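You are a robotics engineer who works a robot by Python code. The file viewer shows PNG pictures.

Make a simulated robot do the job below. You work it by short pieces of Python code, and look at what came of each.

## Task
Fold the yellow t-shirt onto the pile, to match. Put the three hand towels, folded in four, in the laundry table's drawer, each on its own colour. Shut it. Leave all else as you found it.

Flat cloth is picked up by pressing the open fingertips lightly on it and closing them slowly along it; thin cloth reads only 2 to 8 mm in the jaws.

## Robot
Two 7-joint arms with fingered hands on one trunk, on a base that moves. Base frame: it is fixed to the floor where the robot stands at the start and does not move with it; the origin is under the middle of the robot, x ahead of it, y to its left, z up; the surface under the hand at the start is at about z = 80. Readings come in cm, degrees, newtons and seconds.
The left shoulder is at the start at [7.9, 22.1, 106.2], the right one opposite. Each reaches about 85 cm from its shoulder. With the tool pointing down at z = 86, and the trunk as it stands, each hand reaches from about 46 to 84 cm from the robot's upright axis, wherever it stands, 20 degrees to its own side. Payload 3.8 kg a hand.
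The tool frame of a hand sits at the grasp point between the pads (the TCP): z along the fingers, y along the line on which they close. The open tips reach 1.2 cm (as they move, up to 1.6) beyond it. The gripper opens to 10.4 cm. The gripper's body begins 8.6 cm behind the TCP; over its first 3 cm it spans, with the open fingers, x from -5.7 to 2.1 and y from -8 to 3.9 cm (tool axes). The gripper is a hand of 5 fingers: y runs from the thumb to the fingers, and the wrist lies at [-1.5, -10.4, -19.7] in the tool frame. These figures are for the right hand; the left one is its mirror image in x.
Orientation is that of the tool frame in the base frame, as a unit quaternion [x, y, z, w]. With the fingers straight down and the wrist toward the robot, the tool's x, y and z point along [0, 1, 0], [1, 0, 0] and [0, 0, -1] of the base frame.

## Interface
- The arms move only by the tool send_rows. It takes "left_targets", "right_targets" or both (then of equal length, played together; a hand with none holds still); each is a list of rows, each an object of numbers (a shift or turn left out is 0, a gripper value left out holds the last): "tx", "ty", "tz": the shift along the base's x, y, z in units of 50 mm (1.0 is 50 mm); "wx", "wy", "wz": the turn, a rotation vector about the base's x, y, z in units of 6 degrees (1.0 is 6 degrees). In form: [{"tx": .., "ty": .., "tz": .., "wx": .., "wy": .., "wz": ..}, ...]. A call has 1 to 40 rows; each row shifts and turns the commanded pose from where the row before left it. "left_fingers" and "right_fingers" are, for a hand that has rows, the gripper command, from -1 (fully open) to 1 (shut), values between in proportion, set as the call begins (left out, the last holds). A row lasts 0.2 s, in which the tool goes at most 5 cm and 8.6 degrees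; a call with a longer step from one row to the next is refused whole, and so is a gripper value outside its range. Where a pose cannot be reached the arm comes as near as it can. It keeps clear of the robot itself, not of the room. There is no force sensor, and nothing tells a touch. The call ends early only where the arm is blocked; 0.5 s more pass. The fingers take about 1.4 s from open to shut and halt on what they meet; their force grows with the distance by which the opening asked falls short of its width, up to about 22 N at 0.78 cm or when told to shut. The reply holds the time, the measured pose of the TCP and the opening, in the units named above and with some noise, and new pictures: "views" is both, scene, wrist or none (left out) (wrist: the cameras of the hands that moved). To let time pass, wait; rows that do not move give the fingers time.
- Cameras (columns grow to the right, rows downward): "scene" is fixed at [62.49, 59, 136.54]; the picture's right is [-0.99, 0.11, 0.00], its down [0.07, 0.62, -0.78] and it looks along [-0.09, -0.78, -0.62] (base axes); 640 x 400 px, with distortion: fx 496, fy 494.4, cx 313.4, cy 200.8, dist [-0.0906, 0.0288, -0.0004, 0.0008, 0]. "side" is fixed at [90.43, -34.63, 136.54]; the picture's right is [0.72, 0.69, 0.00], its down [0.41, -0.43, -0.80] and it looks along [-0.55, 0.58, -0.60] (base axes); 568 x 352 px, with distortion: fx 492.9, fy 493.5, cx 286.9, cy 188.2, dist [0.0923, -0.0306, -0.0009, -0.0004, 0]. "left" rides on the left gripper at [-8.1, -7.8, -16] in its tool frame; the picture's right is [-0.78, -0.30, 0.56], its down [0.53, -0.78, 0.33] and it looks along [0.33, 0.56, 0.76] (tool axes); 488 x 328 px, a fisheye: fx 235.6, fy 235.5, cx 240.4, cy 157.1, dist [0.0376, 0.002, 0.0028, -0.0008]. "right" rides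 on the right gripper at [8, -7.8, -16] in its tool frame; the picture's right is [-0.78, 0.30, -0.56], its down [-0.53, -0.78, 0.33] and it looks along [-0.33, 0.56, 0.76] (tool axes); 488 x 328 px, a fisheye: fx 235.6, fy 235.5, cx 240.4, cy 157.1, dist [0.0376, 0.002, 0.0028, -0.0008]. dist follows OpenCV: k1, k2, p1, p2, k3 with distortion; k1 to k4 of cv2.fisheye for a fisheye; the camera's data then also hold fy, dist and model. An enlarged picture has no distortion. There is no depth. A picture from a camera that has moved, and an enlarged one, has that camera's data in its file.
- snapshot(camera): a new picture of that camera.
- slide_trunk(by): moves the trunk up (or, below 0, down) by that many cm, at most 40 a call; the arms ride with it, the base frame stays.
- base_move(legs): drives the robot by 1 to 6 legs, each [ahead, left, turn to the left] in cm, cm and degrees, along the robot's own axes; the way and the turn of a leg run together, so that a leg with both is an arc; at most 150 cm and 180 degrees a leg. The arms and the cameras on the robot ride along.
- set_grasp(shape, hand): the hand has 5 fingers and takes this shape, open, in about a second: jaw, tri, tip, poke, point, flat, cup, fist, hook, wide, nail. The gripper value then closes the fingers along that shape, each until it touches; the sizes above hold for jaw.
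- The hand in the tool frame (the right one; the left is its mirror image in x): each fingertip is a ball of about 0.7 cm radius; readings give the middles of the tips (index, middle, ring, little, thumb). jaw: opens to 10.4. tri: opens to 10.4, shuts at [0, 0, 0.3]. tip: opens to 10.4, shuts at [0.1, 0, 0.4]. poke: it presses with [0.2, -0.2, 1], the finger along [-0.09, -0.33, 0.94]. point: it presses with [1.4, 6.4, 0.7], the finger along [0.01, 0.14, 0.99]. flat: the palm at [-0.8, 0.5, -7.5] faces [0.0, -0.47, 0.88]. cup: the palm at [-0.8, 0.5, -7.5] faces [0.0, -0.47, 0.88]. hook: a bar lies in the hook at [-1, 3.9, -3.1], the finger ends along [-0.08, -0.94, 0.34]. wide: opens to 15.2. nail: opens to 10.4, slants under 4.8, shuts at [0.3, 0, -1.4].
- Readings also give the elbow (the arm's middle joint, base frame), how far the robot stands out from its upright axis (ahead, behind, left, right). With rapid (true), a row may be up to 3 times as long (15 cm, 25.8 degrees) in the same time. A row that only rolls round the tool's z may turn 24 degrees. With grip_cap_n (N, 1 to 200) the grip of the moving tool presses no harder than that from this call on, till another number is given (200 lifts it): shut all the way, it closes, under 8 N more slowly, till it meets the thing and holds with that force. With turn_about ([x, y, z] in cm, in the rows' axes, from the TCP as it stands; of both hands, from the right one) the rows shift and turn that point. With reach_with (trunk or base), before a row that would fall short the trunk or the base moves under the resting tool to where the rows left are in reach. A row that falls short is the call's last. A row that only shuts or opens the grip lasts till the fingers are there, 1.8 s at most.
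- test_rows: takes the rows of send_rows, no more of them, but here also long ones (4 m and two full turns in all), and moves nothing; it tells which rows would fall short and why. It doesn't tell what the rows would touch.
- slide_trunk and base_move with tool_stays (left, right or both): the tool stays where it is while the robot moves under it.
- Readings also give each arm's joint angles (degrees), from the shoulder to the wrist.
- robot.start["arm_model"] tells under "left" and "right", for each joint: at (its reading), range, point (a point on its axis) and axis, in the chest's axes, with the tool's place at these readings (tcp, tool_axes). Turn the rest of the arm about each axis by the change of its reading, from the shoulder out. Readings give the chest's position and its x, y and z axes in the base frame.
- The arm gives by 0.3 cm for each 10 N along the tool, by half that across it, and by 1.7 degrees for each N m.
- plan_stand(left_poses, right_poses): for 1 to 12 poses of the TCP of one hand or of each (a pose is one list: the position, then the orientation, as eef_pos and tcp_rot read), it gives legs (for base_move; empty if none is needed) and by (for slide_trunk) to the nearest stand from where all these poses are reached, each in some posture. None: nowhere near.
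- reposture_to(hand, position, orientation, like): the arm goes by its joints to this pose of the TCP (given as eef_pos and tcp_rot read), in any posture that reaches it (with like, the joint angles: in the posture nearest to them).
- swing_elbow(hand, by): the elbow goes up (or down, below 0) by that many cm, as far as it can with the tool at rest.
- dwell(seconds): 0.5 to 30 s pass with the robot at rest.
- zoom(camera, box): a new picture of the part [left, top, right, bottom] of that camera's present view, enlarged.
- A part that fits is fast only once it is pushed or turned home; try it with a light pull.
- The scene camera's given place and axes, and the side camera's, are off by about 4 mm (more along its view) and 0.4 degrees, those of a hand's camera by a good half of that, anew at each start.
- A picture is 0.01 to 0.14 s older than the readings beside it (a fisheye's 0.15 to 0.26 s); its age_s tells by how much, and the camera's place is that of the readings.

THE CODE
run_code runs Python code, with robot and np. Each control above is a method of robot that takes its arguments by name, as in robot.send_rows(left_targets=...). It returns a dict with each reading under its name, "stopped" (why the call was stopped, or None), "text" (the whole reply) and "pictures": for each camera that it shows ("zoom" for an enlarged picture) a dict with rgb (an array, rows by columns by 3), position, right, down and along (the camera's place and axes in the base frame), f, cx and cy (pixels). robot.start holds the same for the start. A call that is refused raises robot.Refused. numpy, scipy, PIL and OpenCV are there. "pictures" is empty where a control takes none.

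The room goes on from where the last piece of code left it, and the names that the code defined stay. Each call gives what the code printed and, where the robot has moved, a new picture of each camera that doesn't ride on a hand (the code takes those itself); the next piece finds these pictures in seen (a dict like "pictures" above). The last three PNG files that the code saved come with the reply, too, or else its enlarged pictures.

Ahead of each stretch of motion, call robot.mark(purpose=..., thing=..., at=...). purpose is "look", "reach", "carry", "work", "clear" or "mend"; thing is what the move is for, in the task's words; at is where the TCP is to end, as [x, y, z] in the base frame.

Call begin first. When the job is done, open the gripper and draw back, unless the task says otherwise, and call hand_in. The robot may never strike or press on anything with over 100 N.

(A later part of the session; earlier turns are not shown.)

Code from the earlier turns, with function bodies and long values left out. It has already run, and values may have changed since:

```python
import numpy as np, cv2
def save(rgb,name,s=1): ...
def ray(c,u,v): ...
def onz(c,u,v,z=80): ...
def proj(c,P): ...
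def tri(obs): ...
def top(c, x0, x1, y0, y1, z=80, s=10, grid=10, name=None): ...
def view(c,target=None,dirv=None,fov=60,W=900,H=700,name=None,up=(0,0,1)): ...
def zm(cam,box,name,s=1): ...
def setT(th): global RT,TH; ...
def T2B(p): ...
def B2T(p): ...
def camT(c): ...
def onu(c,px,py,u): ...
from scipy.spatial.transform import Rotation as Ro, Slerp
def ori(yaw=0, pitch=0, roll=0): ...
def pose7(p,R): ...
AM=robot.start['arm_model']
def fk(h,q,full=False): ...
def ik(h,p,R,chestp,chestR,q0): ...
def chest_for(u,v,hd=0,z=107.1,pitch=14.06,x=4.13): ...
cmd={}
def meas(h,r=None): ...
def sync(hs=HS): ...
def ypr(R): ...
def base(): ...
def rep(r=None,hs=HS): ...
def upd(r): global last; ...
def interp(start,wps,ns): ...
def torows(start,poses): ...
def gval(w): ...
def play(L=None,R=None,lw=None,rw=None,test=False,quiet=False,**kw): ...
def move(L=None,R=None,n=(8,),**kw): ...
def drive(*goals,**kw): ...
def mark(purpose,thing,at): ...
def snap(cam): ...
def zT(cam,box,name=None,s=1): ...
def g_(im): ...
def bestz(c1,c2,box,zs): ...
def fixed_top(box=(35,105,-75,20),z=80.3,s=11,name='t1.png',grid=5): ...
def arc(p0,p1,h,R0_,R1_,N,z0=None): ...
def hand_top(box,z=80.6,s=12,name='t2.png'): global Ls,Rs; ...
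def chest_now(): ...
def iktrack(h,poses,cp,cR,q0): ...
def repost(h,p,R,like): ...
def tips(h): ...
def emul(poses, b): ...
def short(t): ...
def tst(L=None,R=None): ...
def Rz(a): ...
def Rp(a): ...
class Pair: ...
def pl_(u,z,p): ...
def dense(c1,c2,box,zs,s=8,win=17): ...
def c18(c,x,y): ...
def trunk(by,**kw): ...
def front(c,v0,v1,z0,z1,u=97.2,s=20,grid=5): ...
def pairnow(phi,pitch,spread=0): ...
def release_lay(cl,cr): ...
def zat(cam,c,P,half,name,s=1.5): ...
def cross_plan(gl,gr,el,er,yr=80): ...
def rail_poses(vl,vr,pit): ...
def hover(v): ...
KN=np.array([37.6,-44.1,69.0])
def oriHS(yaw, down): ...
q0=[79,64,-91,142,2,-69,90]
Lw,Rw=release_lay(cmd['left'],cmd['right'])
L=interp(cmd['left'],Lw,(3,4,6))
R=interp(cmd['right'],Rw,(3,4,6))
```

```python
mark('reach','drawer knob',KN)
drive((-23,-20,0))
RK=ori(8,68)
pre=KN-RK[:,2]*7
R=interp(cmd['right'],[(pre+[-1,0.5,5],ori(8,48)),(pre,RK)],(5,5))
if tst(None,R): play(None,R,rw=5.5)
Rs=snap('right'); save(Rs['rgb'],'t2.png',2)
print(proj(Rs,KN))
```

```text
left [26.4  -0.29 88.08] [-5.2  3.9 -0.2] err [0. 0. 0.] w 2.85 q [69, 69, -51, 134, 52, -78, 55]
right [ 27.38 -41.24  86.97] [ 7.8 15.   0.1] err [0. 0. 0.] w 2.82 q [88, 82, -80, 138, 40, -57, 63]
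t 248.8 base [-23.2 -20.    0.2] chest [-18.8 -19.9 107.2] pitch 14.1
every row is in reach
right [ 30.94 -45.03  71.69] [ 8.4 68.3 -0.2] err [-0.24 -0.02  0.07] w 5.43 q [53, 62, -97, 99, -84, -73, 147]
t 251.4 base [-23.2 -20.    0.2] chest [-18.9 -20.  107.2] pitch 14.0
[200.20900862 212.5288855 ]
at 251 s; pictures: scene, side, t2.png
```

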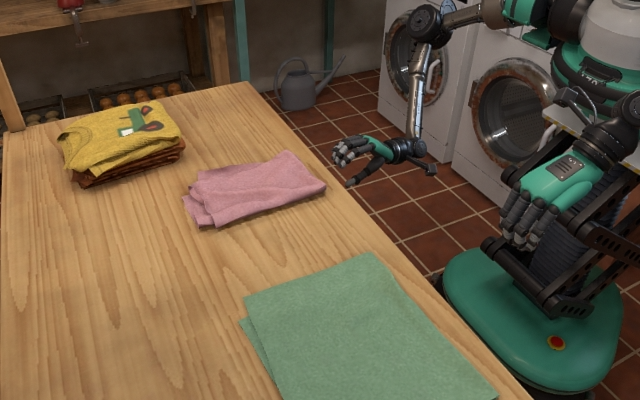

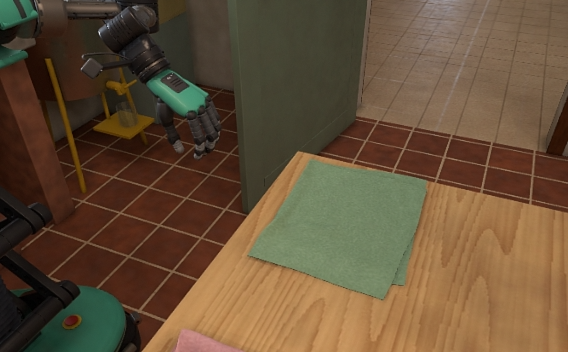

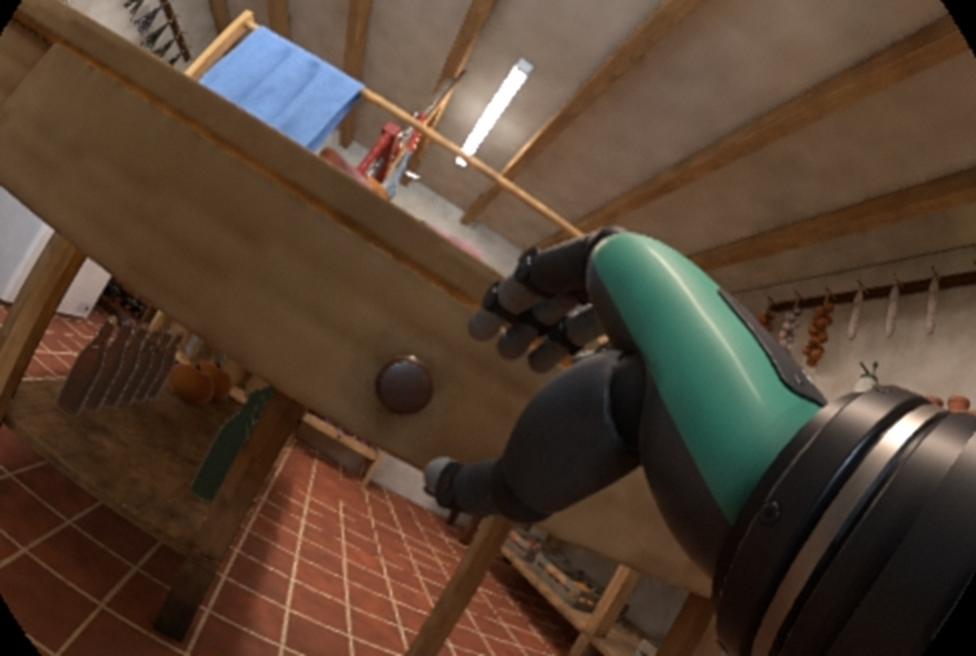

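```python
Ls=snap('left'); save(Ls['rgb'],'t1.png',2)
save(front(Rs,-85,5,55,85,u=40.0,s=14),'t3.png')
zk=zat('right',Rs,[37.6,-44.1,70.5],40,'t2.png',1.5)
print(Rs['position'],Ls['position'],proj(Ls,KN), onu(Rs,202,192,37.4))
```

```text
[ 12.36881874 -39.60910657  70.3       ] [ 16.96193586  -7.42936954 103.51      ] [461.56956946  30.6540881 ] [ 37.4        -43.12836998  71.00560007]
at 251 s; pictures: t1.png, t3.png, t2.png
```

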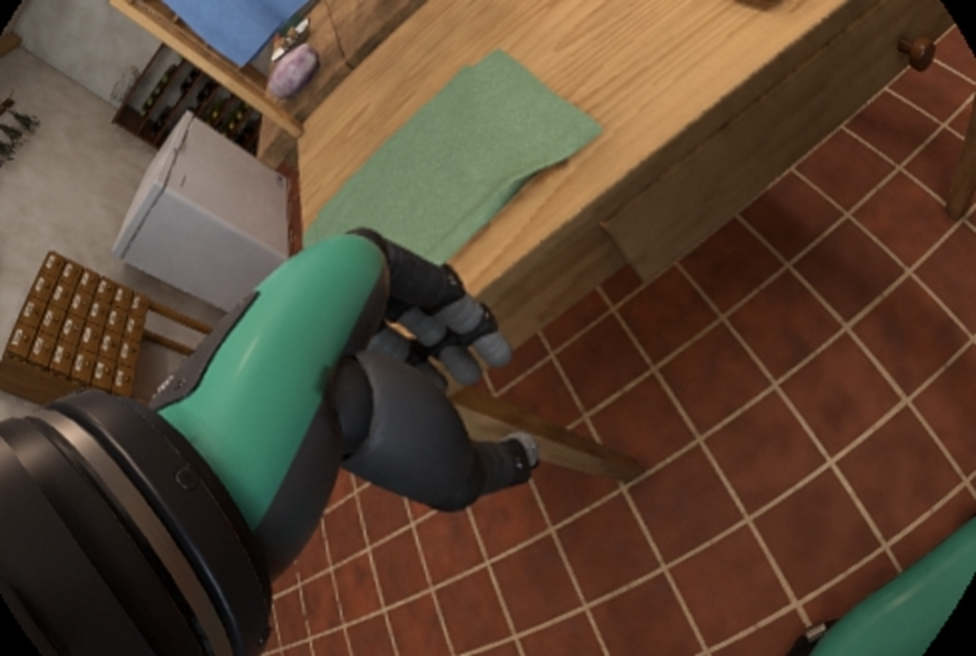

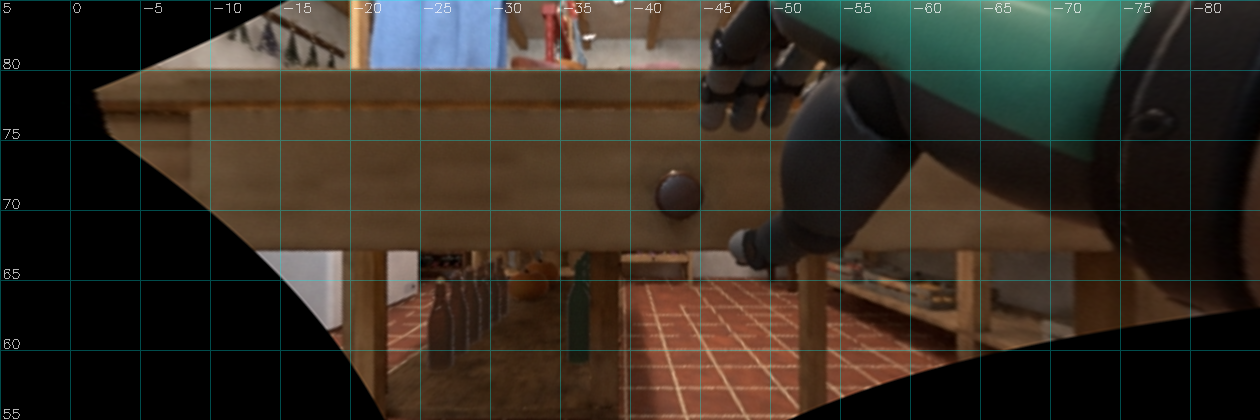

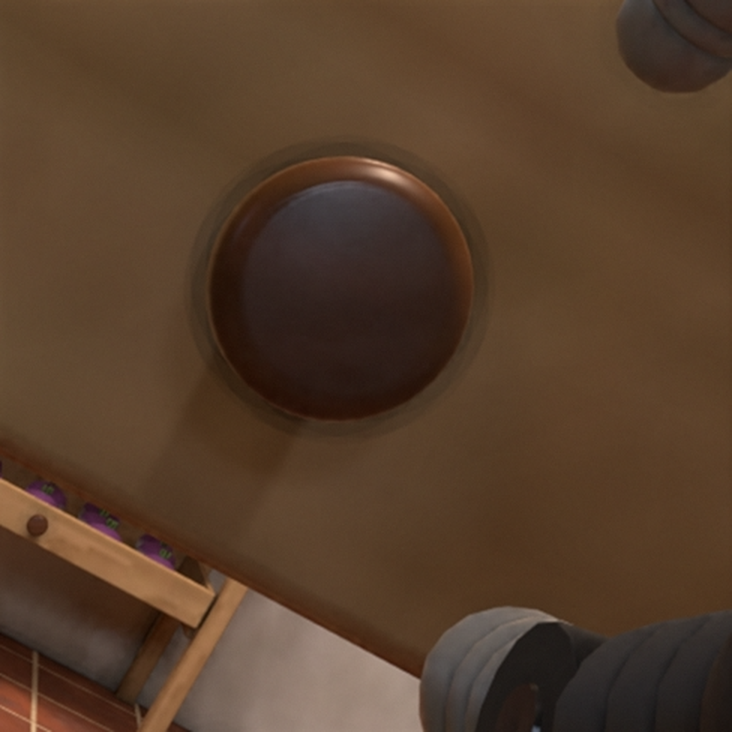

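```python
zl=zT('left',[435,5,485,55],'t1.png',1.5)
print(zl['rgb'].shape, zk['rgb'].shape)
print(tri([(zk,341/1.5,288/1.5),(Ls,922/2,53/2)]))
print('drawer top-left',tri([(Rs,57/2,45/2),(Ls,603/2,223/2)]))
print(onu(Ls,642/2,280/2,40.2))
```

```text
(488, 488, 3) (488, 488, 3)
(array([ 37.22823955, -43.15116903,  70.85585148]), [0.06, 0.06])
drawer top-left (array([39.95959192, -8.95737645, 76.97652131]), [0.17, 0.17])
[40.2        -8.77961633 67.02108883]
at 251 s; pictures: t1.png
```

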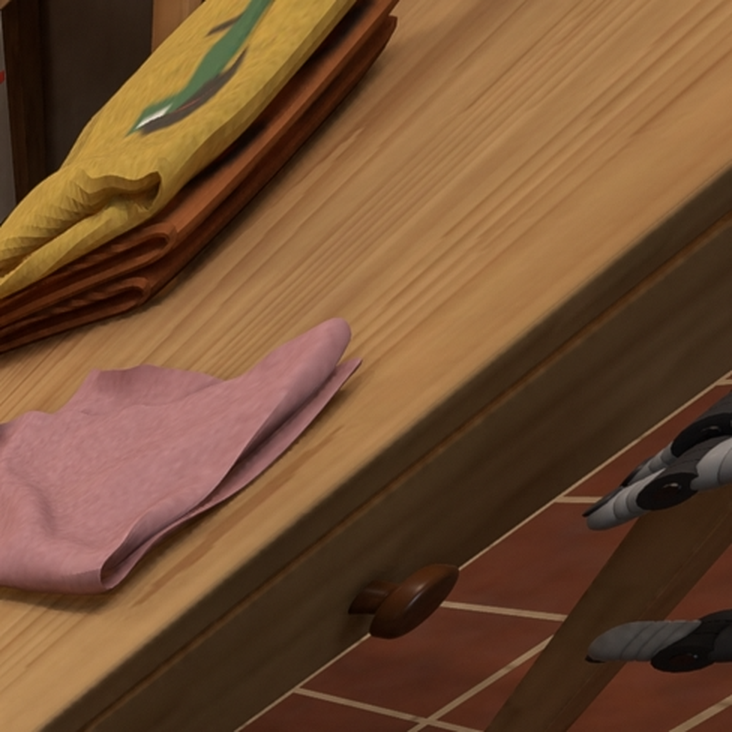

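```python
print(tri([(zk,341/1.5,288/1.5),(zl,414/1.5,600/1.5)]))
print(tri([(zk,341/1.5,288/1.5),(zl,360/1.5,600/1.5)]))
KN=np.array([37.4,-43.15,70.9])
RK=ori(8,72)
g=KN+[0.35,0,0]-RK[:,0]*(-0.15)
for nm,t in (('idx',[0.6,3.2,0.35]),('mid',[-1.1,3.2,0.4]),('ring',[-2.8,3.3,0]),('th',[0,-3.3,0.25]),('idxc',[0.6,1.6,0.4]),('midc',[-1.1,1.6,0.4]),('thc',[0,-1.7,0.3])):
    print(nm,(g+RK@np.array(t)).round(2))
R1=interp(cmd['right'],[(g-RK[:,2]*3,RK),(g,RK)],(3,3))
R2=interp((g,RK),[(g-[12,0,0],ori(8,70)),(g-[24,0,0],ori(8,64)),(g-[34,0,0],ori(8,58))],(6,5,5))
tst(None,R1+R2)
cp,cR=chest_for(*base()); print(iktrack('right',[R1[-1],R2[5],R2[10],R2[-1]],cp,cR,[53,62,-97,99,-84,-73,147]))
```

```text
(array([ 37.19812424, -43.14334553,  70.85177849]), [0.07, 0.07])
(array([ 39.57712725, -43.28778046,  70.72226753]), [0.34, 0.34])
idx [ 38.95 -42.22  73.84]
mid [ 39.24 -43.9   73.82]
ring [ 39.13 -45.63  74.04]
th [ 36.95 -43.11  67.68]
idxc [ 38.51 -42.29  72.3 ]
midc [ 38.75 -43.97  72.3 ]
thc [ 37.49 -43.03  69.19]
every row is in reach
[(0.0, [56, 51, -95, 83, -84, -72, 151]), (0.0, [48, 63, -99, 103, -87, -81, 142]), (0.0, [40, 72, -107, 118, -92, -89, 136]), (0.0, [32, 76, -114, 125, -100, -96, 131])]
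at 251 s; pictures: scene, side
```

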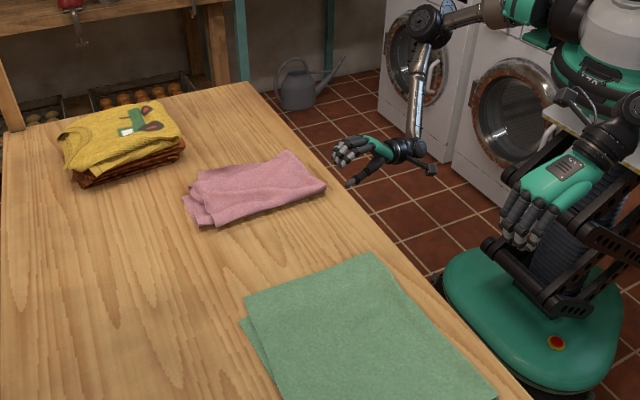

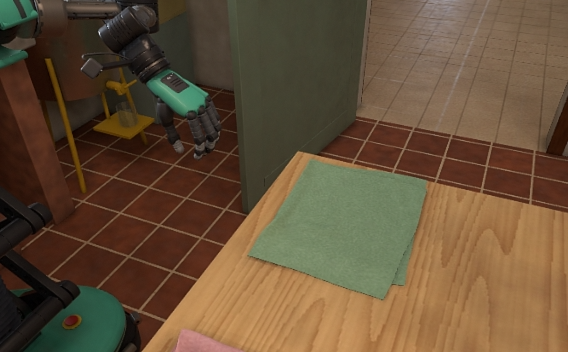

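```python
RK=ori(2,78)
g=np.array([38.1,-43.0,70.9])
R1=interp(cmd['right'],[(g-RK[:,2]*3,RK),(g,RK)],(3,3))
R2=interp((g,RK),[(g-[10,0,0],ori(2,77)),(g-[22,0,0],ori(2,73))],(7,6))
R3=interp(R2[-1],[(g-[34,0,0],ori(2,66))],(6,))
if tst(None,R1+R2+R3):
    mark('reach','drawer knob',g)
    play(None,R1,rw=4.6)
    play(None,[(g,RK)],rw=0,grip_cap_n=18)
    print(tips('right'))
    Ls=snap('left'); zl=zT('left',[435,5,485,55],'t1.png',1.5)
```

```text
every row is in reach
right [ 37.9  -42.96  71.02] [ 2.6 78.1 -0.3] err [-0.2   0.04  0.12] w 4.61 q [53, 45, -92, 77, -84, -79, 148]
t 253.1 base [-23.2 -20.    0.2] chest [-19.1 -20.  107.3] pitch 13.9
right [ 38.11 -43.06  70.95] [ 2.8 78.  -0.4] err [ 0.01 -0.06  0.05] w 2.48 q [53, 44, -92, 77, -84, -79, 148]
t 254.2 base [-23.2 -20.    0.2] chest [-19.1 -20.  107.3] pitch 14.0
[[ 38.8  -42.44  72.43]
 [ 38.93 -44.17  72.47]
 [ 38.66 -45.76  72.48]
 [ 37.55 -47.23  73.02]
 [ 37.84 -43.12  68.4 ]]
at 254 s; pictures: scene, side, t1.png
```

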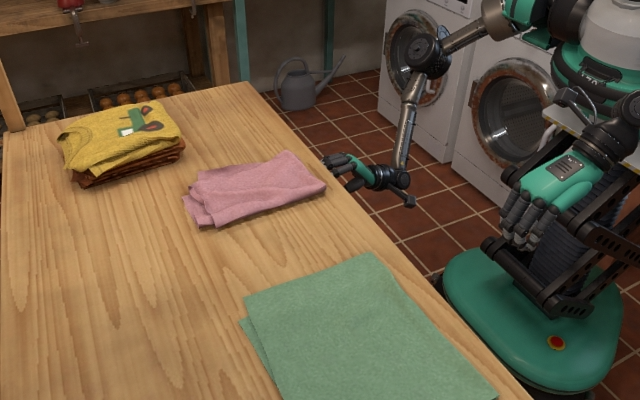

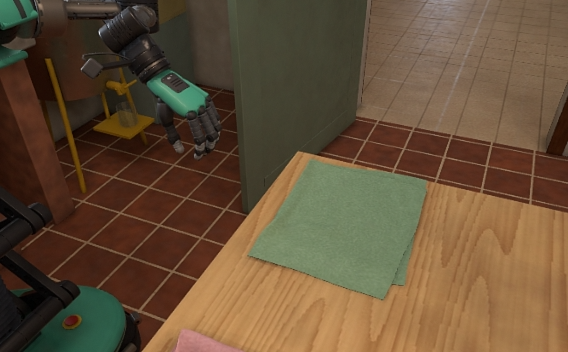

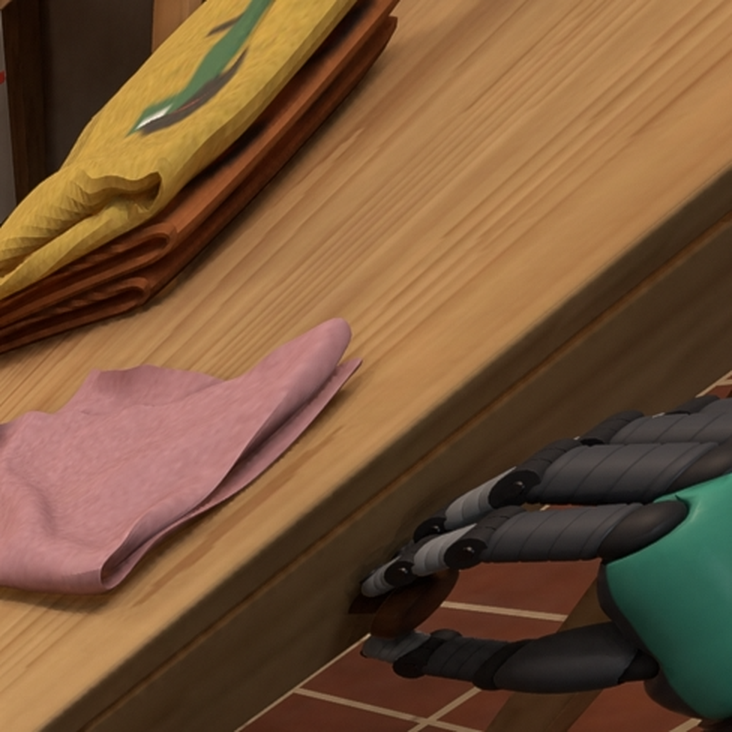

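```python
mark('work','drawer',R2[-1][0])
play(None,R2,rw=0,grip_cap_n=20)
print(tips('right'))
a=snap('scene'); Ls=snap('left'); save(Ls['rgb'],'t2.png',2)
zT('scene',[240,60,520,330],'t1.png',1.5)
```

```text
right [ 16.13 -42.98  70.92] [ 2.6 72.9 -0.6] err [0.03 0.02 0.02] w 1.0 q [38, 63, -102, 110, -93, -97, 134]
t 257.4 base [-23.2 -20.    0.2] chest [-18.9 -20.1 107.2] pitch 14.1
[[ 16.81 -42.24  71.79]
 [ 16.85 -44.02  71.63]
 [ 16.43 -45.68  71.16]
 [ 15.29 -47.35  71.73]
 [ 15.72 -42.78  68.69]]
at 257 s; pictures: scene, side, t2.png, t1.png
```

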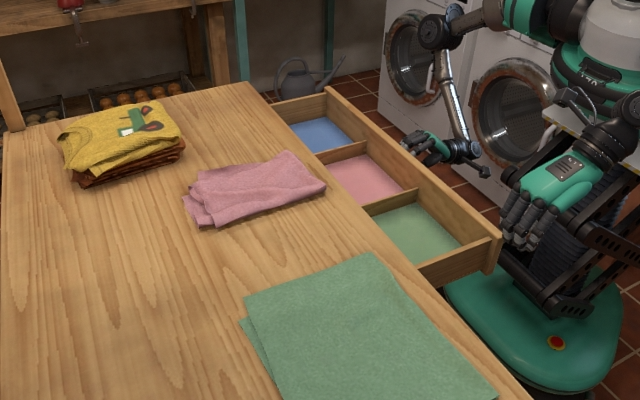

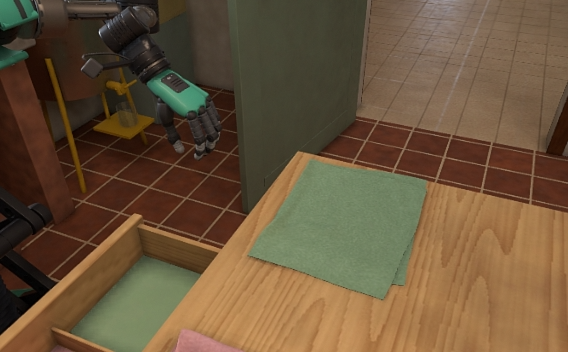

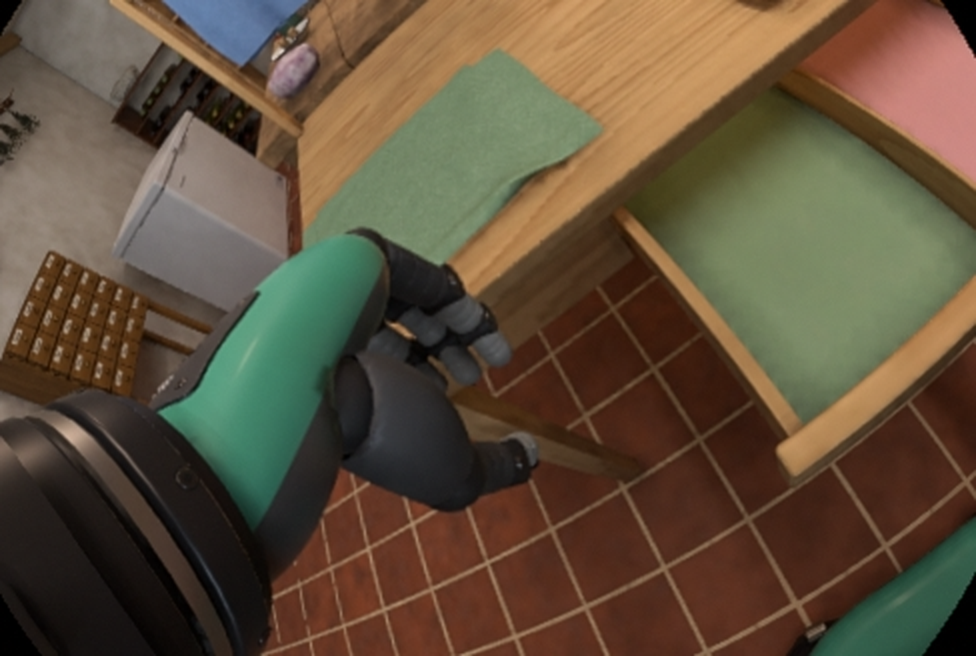

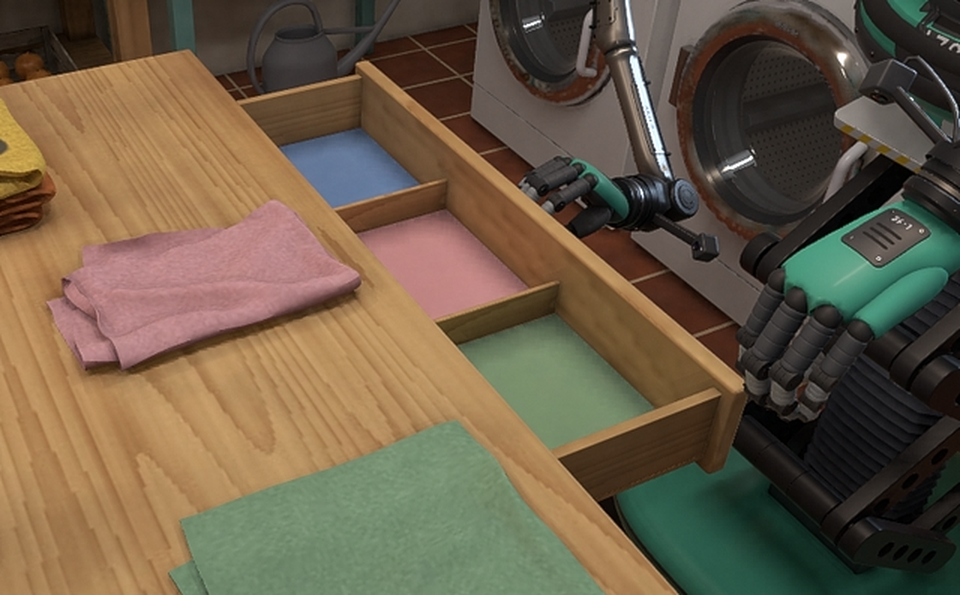

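```python
Rs=snap('right'); save(Rs['rgb'],'t2.png',2)
b=snap('side')
zs=zT('scene',[240,60,520,330]); zd=zT('side',[0,200,240,352],'t1.png',1.5)
print('front panel top left outer',tri([(zs,742/1.5,385/1.5),(Ls,790/2,470/2)]))
save(np.hstack([top(a,10,45,-82,-4,z=68.5,s=9,grid=5),top(a,10,45,-82,-4,z=77,s=9,grid=5)]),'t3.png')
```

```text
front panel top left outer (array([19.22868209, -9.17313011, 76.88396491]), [0.37, 0.37])
at 257 s; pictures: t2.png, t1.png, t3.png
```

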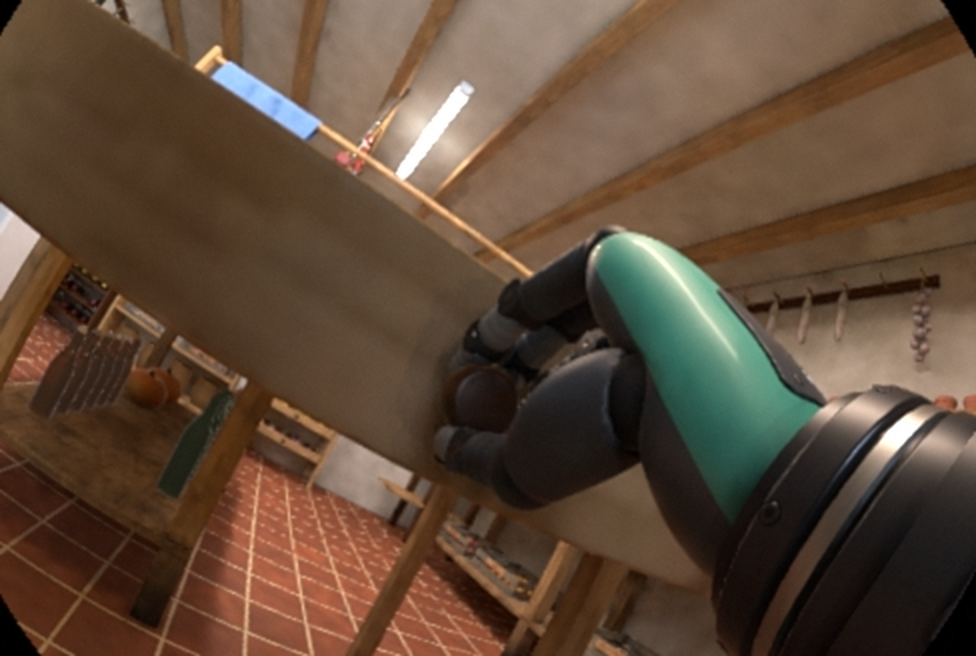

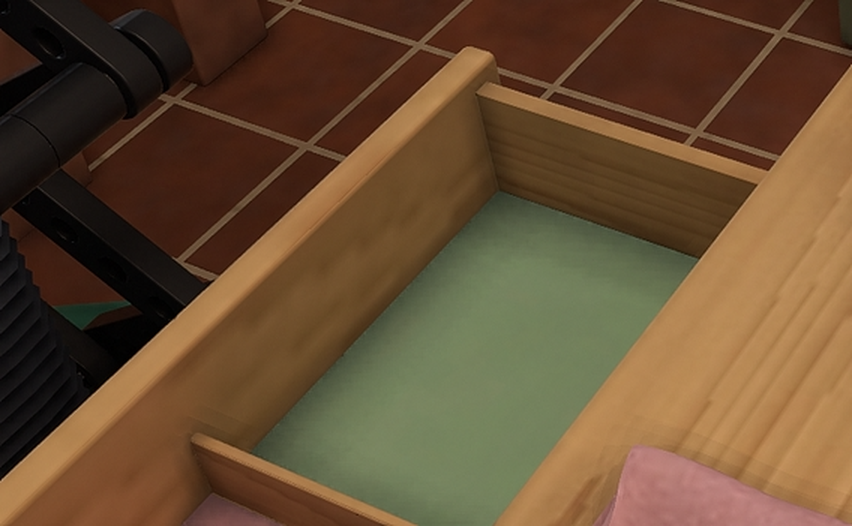

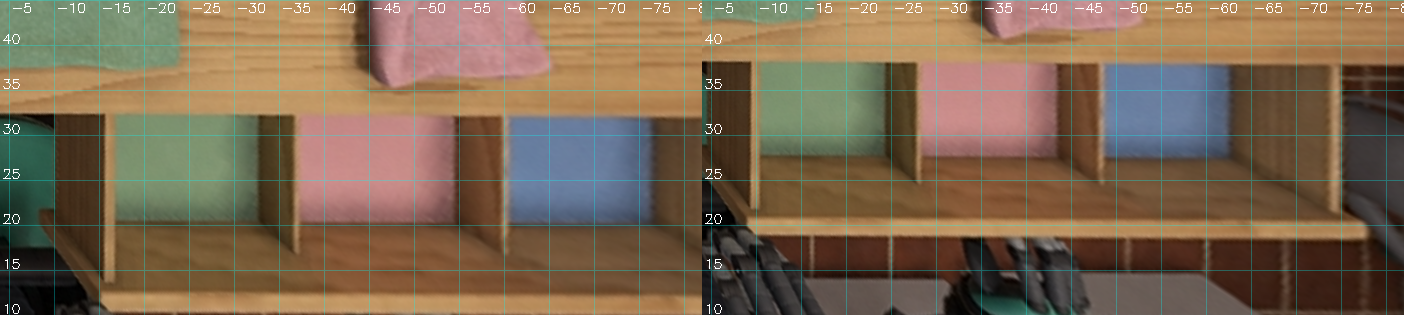

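```python
p=tri([(zs,557/1.5,283/1.5),(zd,196/1.5,436/1.5)]); print('div top',p)
print('left wall top',tri([(zs,716/1.5,391/1.5),(zd,484/1.5,87/1.5)]))
uf=p[0][0]
for nm,c,x,y in (('green fr floor',zs,555,313),('pink fr floor',zs,445,209),('blue fr floor',zs,360,128),('div2 top',zs,446,181),('rwall top',zs,360,76),('green fl floor',zd,497,190),('pink fl floor',zd,212,493)):
    print(nm,onu(c,x/1.5,y/1.5,uf).round(2))
save(top(Ls,10,60,-50,-4,z=69,s=14,grid=5),'t3.png')
```

```text
div top (array([ 20.42712663, -32.65142862,  72.45907494]), [0.24, 0.24])
left wall top (array([ 20.52190311, -10.77081692,  75.86265649]), [0.24, 0.24])
green fr floor [ 20.43 -32.44  68.55]
pink fr floor [ 20.43 -54.15  68.6 ]
blue fr floor [ 20.43 -75.57  68.74]
div2 top [ 20.43 -54.39  72.27]
rwall top [ 20.43 -75.82  76.01]
green fl floor [ 20.43 -11.66  69.25]
pink fl floor [ 20.43 -33.14  69.16]
at 257 s; pictures: t3.png
```

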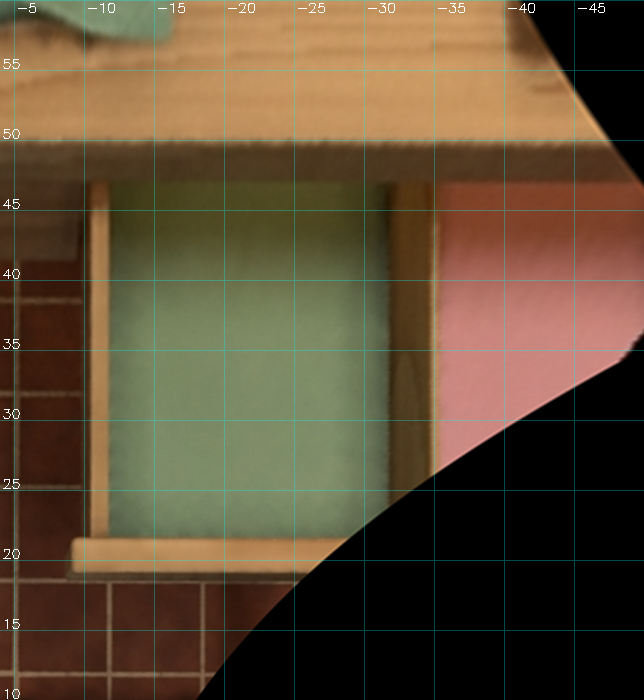

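```python
R3=interp(cmd['right'],[(g-[30,0,0],ori(2,69))],(7,))
mark('work','drawer',R3[-1][0])
if tst(None,R3): play(None,R3,rw=0,grip_cap_n=20)
print(tips('right'))
a=snap('scene'); Ls=snap('left')
save(np.hstack([top(Ls,5,60,-50,-4,z=69,s=12,grid=5),top(a,5,60,-50,-4,z=77,s=12,grid=5)]),'t3.png')
```

```text
every row is in reach
right [  8.23 -43.    70.85] [ 2.2 69.3 -0.3] err [ 0.13  0.   -0.05] w 0.9 q [32, 66, -108, 116, -98, -104, 130]
t 259.2 base [-23.2 -20.    0.2] chest [-19.  -20.1 107.2] pitch 14.1
[[  8.93 -42.6   71.67]
 [  9.03 -44.18  71.57]
 [  8.53 -45.7   71.07]
 [  7.43 -47.37  71.72]
 [  7.68 -42.8   68.65]]
at 259 s; pictures: scene, side, t3.png
```

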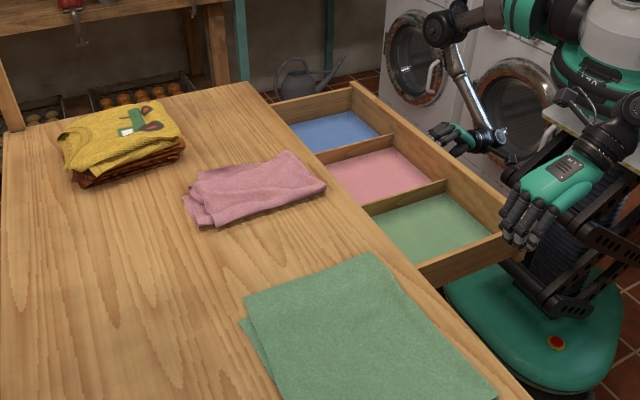

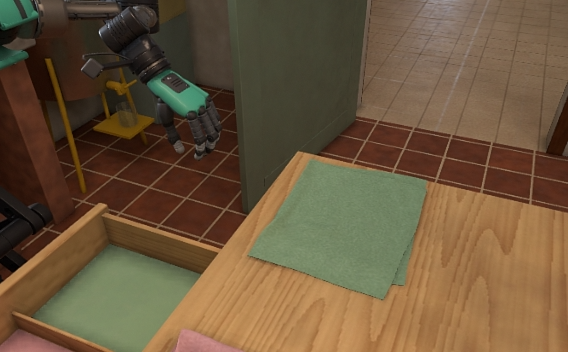

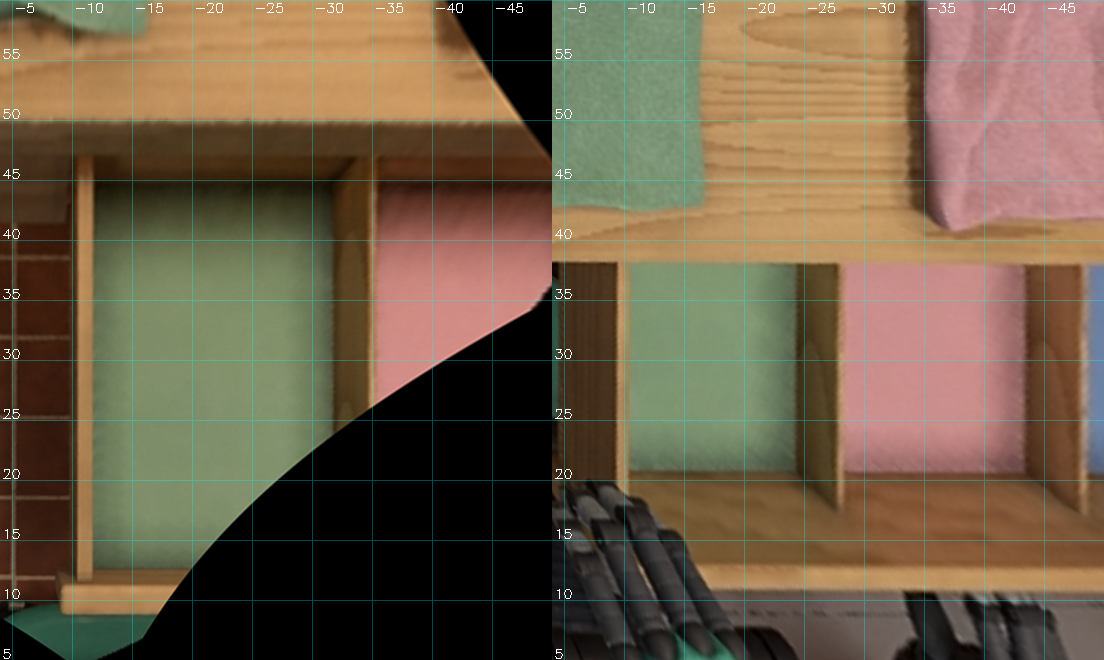

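```python
q0=[56,51,-95,83,-84,-72,151]
for b in ((-23.2,-20,0),(-27,-24,0),(-27,-15,0)):
    cp,cR=chest_for(*b)
    ps=[(np.array([44,-37,79.5]),ori(0,28)),(np.array([39,-43.5,104]),ori(0,30)),(np.array([30,-43.5,84]),ori(0,15)),(np.array([16,-43.5,70.8]),ori(0,0)),(np.array([16,-43.5,70.8]),ori(0,-15)),(np.array([16,-43.5,70.8]),ori(0,-25))]
    print(b); [print('  ',o) for o in iktrack('right',ps,cp,cR,q0)]
a=snap('scene'); b_=snap('side')
zs=zT('scene',[170,130,340,245])
save(top(zs,38,74,-52,-24,z=81,s=22,grid=5),'t1.png')
```

```text
(-23.2, -20, 0)
   (0.0, [90, 50, -96, 103, 8, -52, 89])
   (0.0, [111, 69, -81, 119, 45, -62, 60])
   (0.0, [96, 78, -93, 132, 32, -59, 73])
   (0.0, [83, 84, -106, 142, 19, -58, 81])
   (0.0, [88, 79, -102, 134, 47, -63, 67])
   (0.0, [90, 74, -100, 127, 61, -68, 60])
(-27, -24, 0)
   (0.0, [89, 40, -94, 92, 10, -52, 87])
   (0.0, [110, 58, -81, 110, 42, -64, 62])
   (0.0, [95, 66, -91, 124, 32, -63, 74])
   (0.0, [83, 72, -102, 135, 23, -64, 83])
   (0.0, [87, 67, -98, 127, 49, -67, 70])
   (0.0, [89, 63, -96, 120, 63, -70, 62])
(-27, -15, 0)
   (0.0, [97, 51, -104, 94, 11, -41, 91])
   (0.0, [119, 69, -92, 109, 50, -51, 54])
   (0.0, [106, 79, -102, 122, 38, -49, 65])
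   (0.0, [95, 88, -113, 133, 28, -48, 72])
   (0.0, [99, 81, -110, 125, 55, -56, 56])
   (0.0, [100, 75, -109, 118, 69, -62, 49])
at 259 s; pictures: t1.png
```

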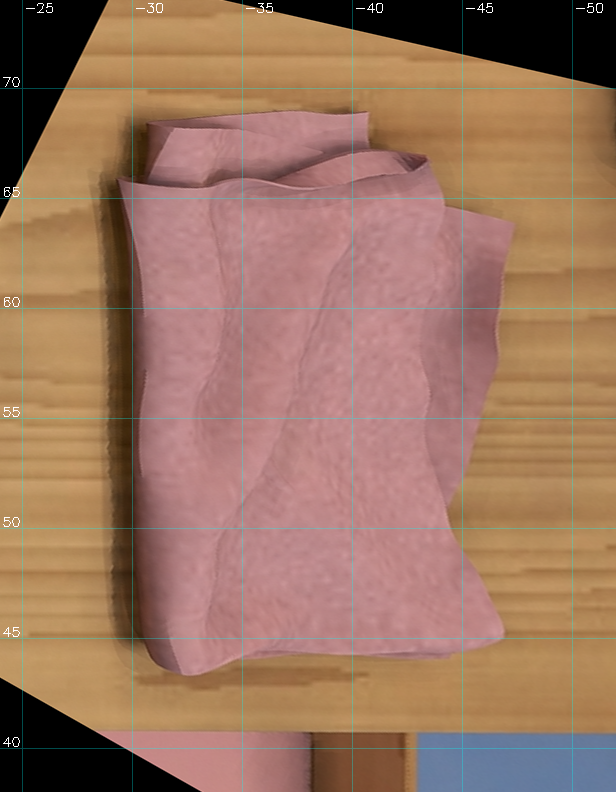

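```python
R4=interp(cmd['right'],[(g-[32,0,0],ori(2,68))],(4,))
e=R4[-1]
FT=lambda w: np.array([-0.25,0.7+w/2,0.38])      # middle of index/middle tips in the tool frame
def tcp_f(f,R,w): return np.array(f,float)-R@FT(w)
VP=-37.3
hov=tcp_f([48,VP,86.5],ori(0,2),5)
R5=interp(e,[(e[0]+[-2.8,-1.2,0.3],ori(2,66)),(e[0]+[-2.5,-2.5,7],ori(2,52)),(np.array([16,-43,86.]),ori(0,25)),(np.array([33,-39,89.]),ori(0,8)),(hov,ori(0,2))],(3,4,5,5,5))
ok=tst(None,R4+R5)
if ok:
    mark('work','drawer',e[0])
    play(None,R4,rw=0,grip_cap_n=16)
    print(tips('right'))
    a=snap('scene'); Ls=snap('left')
    save(np.hstack([top(Ls,5,60,-50,-4,z=69,s=12,grid=5),top(a,5,60,-50,-4,z=77,s=12,grid=5)]),'t3.png')
```

```text
right hand would fall short: row 12, 13, 14, 15, 16, 17, 18, 19, 20, 21 (row 12: joint 4 at its end (1 is at the shoulder); short by 2.0 cm and 5.0 degrees; another posture of the arm reaches the last pose; with reach_with the robot looks for a place from which the rows are in reach)
at 259 s; pictures: scene, side
```

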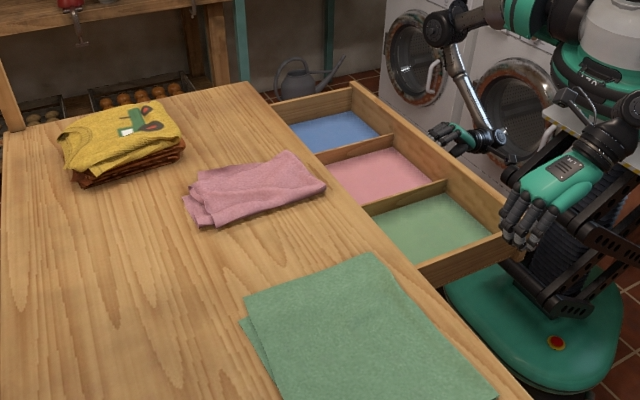

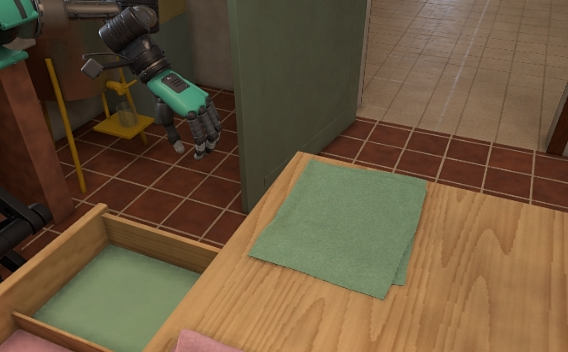

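```python
WR=np.array([-1.5,-10.4,-19.7])
def byw(w,R): return (np.array(w,float)-R@WR,R)
def handpts(p,R,w=5,hand='right'):
    sx=1 if hand=='right' else -1
    pts=[((0,-0.8-w/2,0.3),0.7),((0,-3.2-w/4,-4),1.2),((0,-5.3,-8.5),2.2),((0.6,0.7+w/2,0.4),0.7),((-2.8,0.8+w/2,0),0.7),((-4.3,1+w/2,-1.4),0.7),((0.8,3+w/4,-4),1),((-4.3,3+w/4,-5),1),((-1.7,-3,-11),3.8),((8,-7.8,-16),2.2),((-1.5,-7.5,-15),4.2),(WR,5.0)]
    return [(p+R@(np.array(q,float)*[sx,1,1]),r) for q,r in pts]
def boxd(P,lo,hi): return np.linalg.norm(np.maximum(np.maximum(np.array(lo)-P,P-np.array(hi)),0))
def obst(D):
    uf=40-D
    return {'front':((uf,-77.4,67),(uf+1.9,-8.9,77)),'knob':((uf-3.3,-44.7,69.4),(uf,-41.6,72.4)),'lwall':((uf,-11.4,67.5),(45,-10.2,76)),'rwall':((uf,-76.9,67.5),(45,-75.7,76)),
     'div1':((uf,-33.1,68),(45,-32.3,72.4)),'div2':((uf,-54.8,68),(45,-54,72.4)),'table':((39.9,-84,77.4),(100,18.8,80))}
def clear(poses,D,w=5,hand='right',skip=()):
    out={}
    for i,(p,R) in enumerate(poses):
        for k,(lo,hi) in obst(D).items():
            if k in skip: continue
            d=min(boxd(P,lo,hi)-r for P,r in handpts(p,R,w,hand))
            if k not in out or d<out[k][0]: out[k]=(round(d,1),i)
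    return out
def steps(start,poses):
    ps=[start]+list(poses)
    return round(max(np.linalg.norm(b[0]-a[0]) for a,b in zip(ps,ps[1:])),1), round(max(np.degrees(Ro.from_matrix(b[1]@a[1].T).magnitude()) for a,b in zip(ps,ps[1:])),1)
R5=interp(e,[(e[0]+[-2.8,-1.5,0.3],ori(2,68)),byw((-17,-55,79),ori(8,68)),byw((-2,-56,88),ori(14,48)),byw((16,-47,99),ori(8,22)),(hov,ori(0,2))],(3,4,5,5,7))
print(clear(R5[3:],31.3),steps(e,R5))
ok=tst(None,R4+R5)
```

```text
{'front': (np.float64(1.5), 6), 'knob': (np.float64(2.5), 0), 'lwall': (np.float64(26.6), 20), 'rwall': (np.float64(20.1), 8), 'div1': (np.float64(12.3), 0), 'div2': (np.float64(6.8), 0), 'table': (np.float64(4.9), 17)} (np.float64(3.9), np.float64(5.3))
every row is in reach
at 259 s; pictures: scene, side
```

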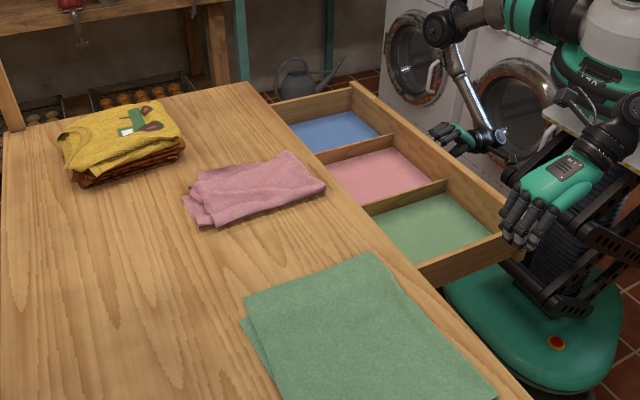

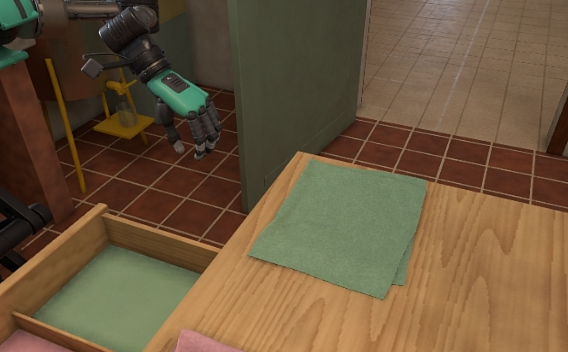

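```python
R5=interp(e,[(e[0]+[-2.8,-1.5,0.3],ori(2,68)),byw((-18,-57,81.5),ori(8,68)),byw((-3,-57,91),ori(14,50)),byw((16,-47,100),ori(8,22)),(hov,ori(0,2))],(3,4,5,5,7))
print(clear(R5[3:],31.3),steps(e,R5))
if tst(None,R4+R5):
    mark('work','drawer',e[0])
    play(None,R4,rw=0,grip_cap_n=16)
    print(tips('right'))
    mark('reach','pink hand towel',hov)
    play(None,[e],rw=5)
    play(None,R5,rw=5)
    a=snap('scene'); Ls=snap('left'); Rs=snap('right')
    save(np.hstack([top(Ls,5,60,-50,-4,z=69,s=12,grid=5),top(a,5,60,-50,-4,z=77,s=12,grid=5)]),'t3.png')
    save(Rs['rgb'],'t2.png',2)
    save(top(Rs,35,74,-55,-20,z=80.7,s=20,grid=5),'t1.png')
```

```text
{'front': (np.float64(3.1), 0), 'knob': (np.float64(2.7), 0), 'lwall': (np.float64(26.6), 20), 'rwall': (np.float64(21.2), 8), 'div1': (np.float64(12.7), 0), 'div2': (np.float64(6.8), 0), 'table': (np.float64(5.0), 17)} (np.float64(4.9), np.float64(5.7))
right hand would fall short: row 14, 15, 16, 17, 18, 19, 20, 21, 22, 23, 24, 25, 26, 27, 28 (row 14: joint 4 at its end (1 is at the shoulder); short by 1.8 cm and 2.0 degrees; another posture of the arm reaches the last pose; with reach_with the robot looks for a place from which the rows are in reach)
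at 259 s; pictures: scene, side
```

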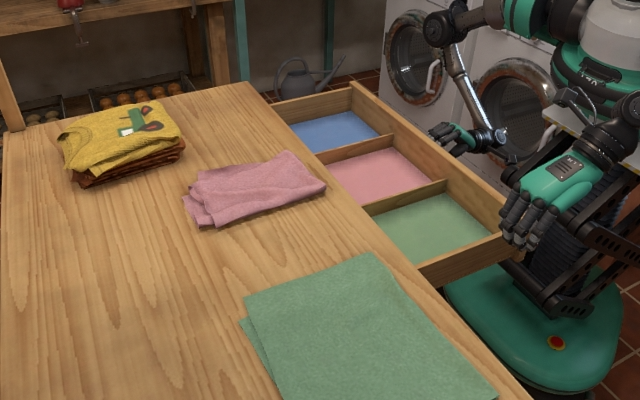

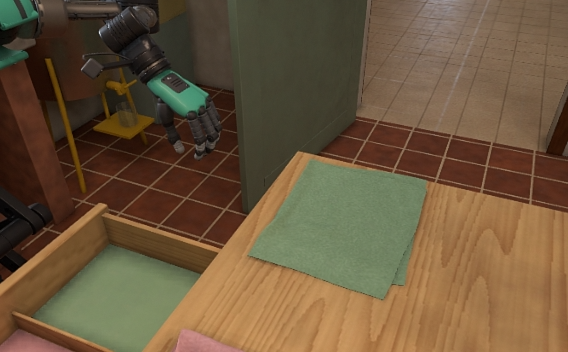

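```python
R5=interp(e,[(e[0]+[-2.8,-1.5,0.3],ori(2,68)),byw((-18,-58,80),ori(8,70)),byw((-2,-59,89),ori(14,53)),byw((16,-48,99),ori(8,25)),(hov,ori(0,2))],(3,5,5,5,7))
print(clear(R5[3:],31.3),steps(e,R5))
if tst(None,R4+R5):
    mark('work','drawer',e[0])
    play(None,R4,rw=0,grip_cap_n=16)
    print(tips('right'))
    mark('reach','pink hand towel',hov)
    play(None,[e],rw=5)
    play(None,R5,rw=5)
    a=snap('scene'); Ls=snap('left'); Rs=snap('right')
    save(np.hstack([top(Ls,5,60,-50,-4,z=69,s=12,grid=5),top(a,5,60,-50,-4,z=77,s=12,grid=5)]),'t3.png')
    save(Rs['rgb'],'t2.png',2)
    save(top(Rs,35,74,-55,-20,z=80.7,s=20,grid=5),'t1.png')
```

```text
{'front': (np.float64(3.2), 0), 'knob': (np.float64(2.2), 0), 'lwall': (np.float64(26.6), 21), 'rwall': (np.float64(18.4), 9), 'div1': (np.float64(12.3), 0), 'div2': (np.float64(6.7), 0), 'table': (np.float64(4.9), 18)} (np.float64(4.1), np.float64(5.7))
every row is in reach
right [  6.12 -42.98  70.84] [ 2.4 68.6 -0.6] err [ 0.02  0.02 -0.06] w 0.87 q [30, 66, -109, 116, -100, -106, 129]
t 260.3 base [-23.2 -20.    0.2] chest [-18.9 -20.1 107.2] pitch 14.1
[[  6.77 -42.2   71.57]
 [  6.97 -44.1   71.42]
 [  6.42 -45.68  71.07]
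 [  5.33 -47.34  71.73]
 [  5.66 -42.88  68.77]]
right [  5.94 -42.92  71.02] [ 2.6 68.3 -0.4] err [-0.16  0.08  0.12] w 4.87 q [30, 67, -109, 116, -100, -106, 129]
t 261.9 base [-23.2 -20.    0.2] chest [-19.  -20.1 107.2] pitch 14.0
right [ 44.75 -37.06  86.74] [0.1 1.9 0.1] err [-0.04 -0.01 -0.03] w 5.01 q [75, 34, -48, 88, 39, -81, 37]
t 267.5 base [-23.2 -20.    0.2] chest [-19.  -20.  107.1] pitch 14.1
at 268 s; pictures: scene, side, t3.png, t2.png, t1.png
```

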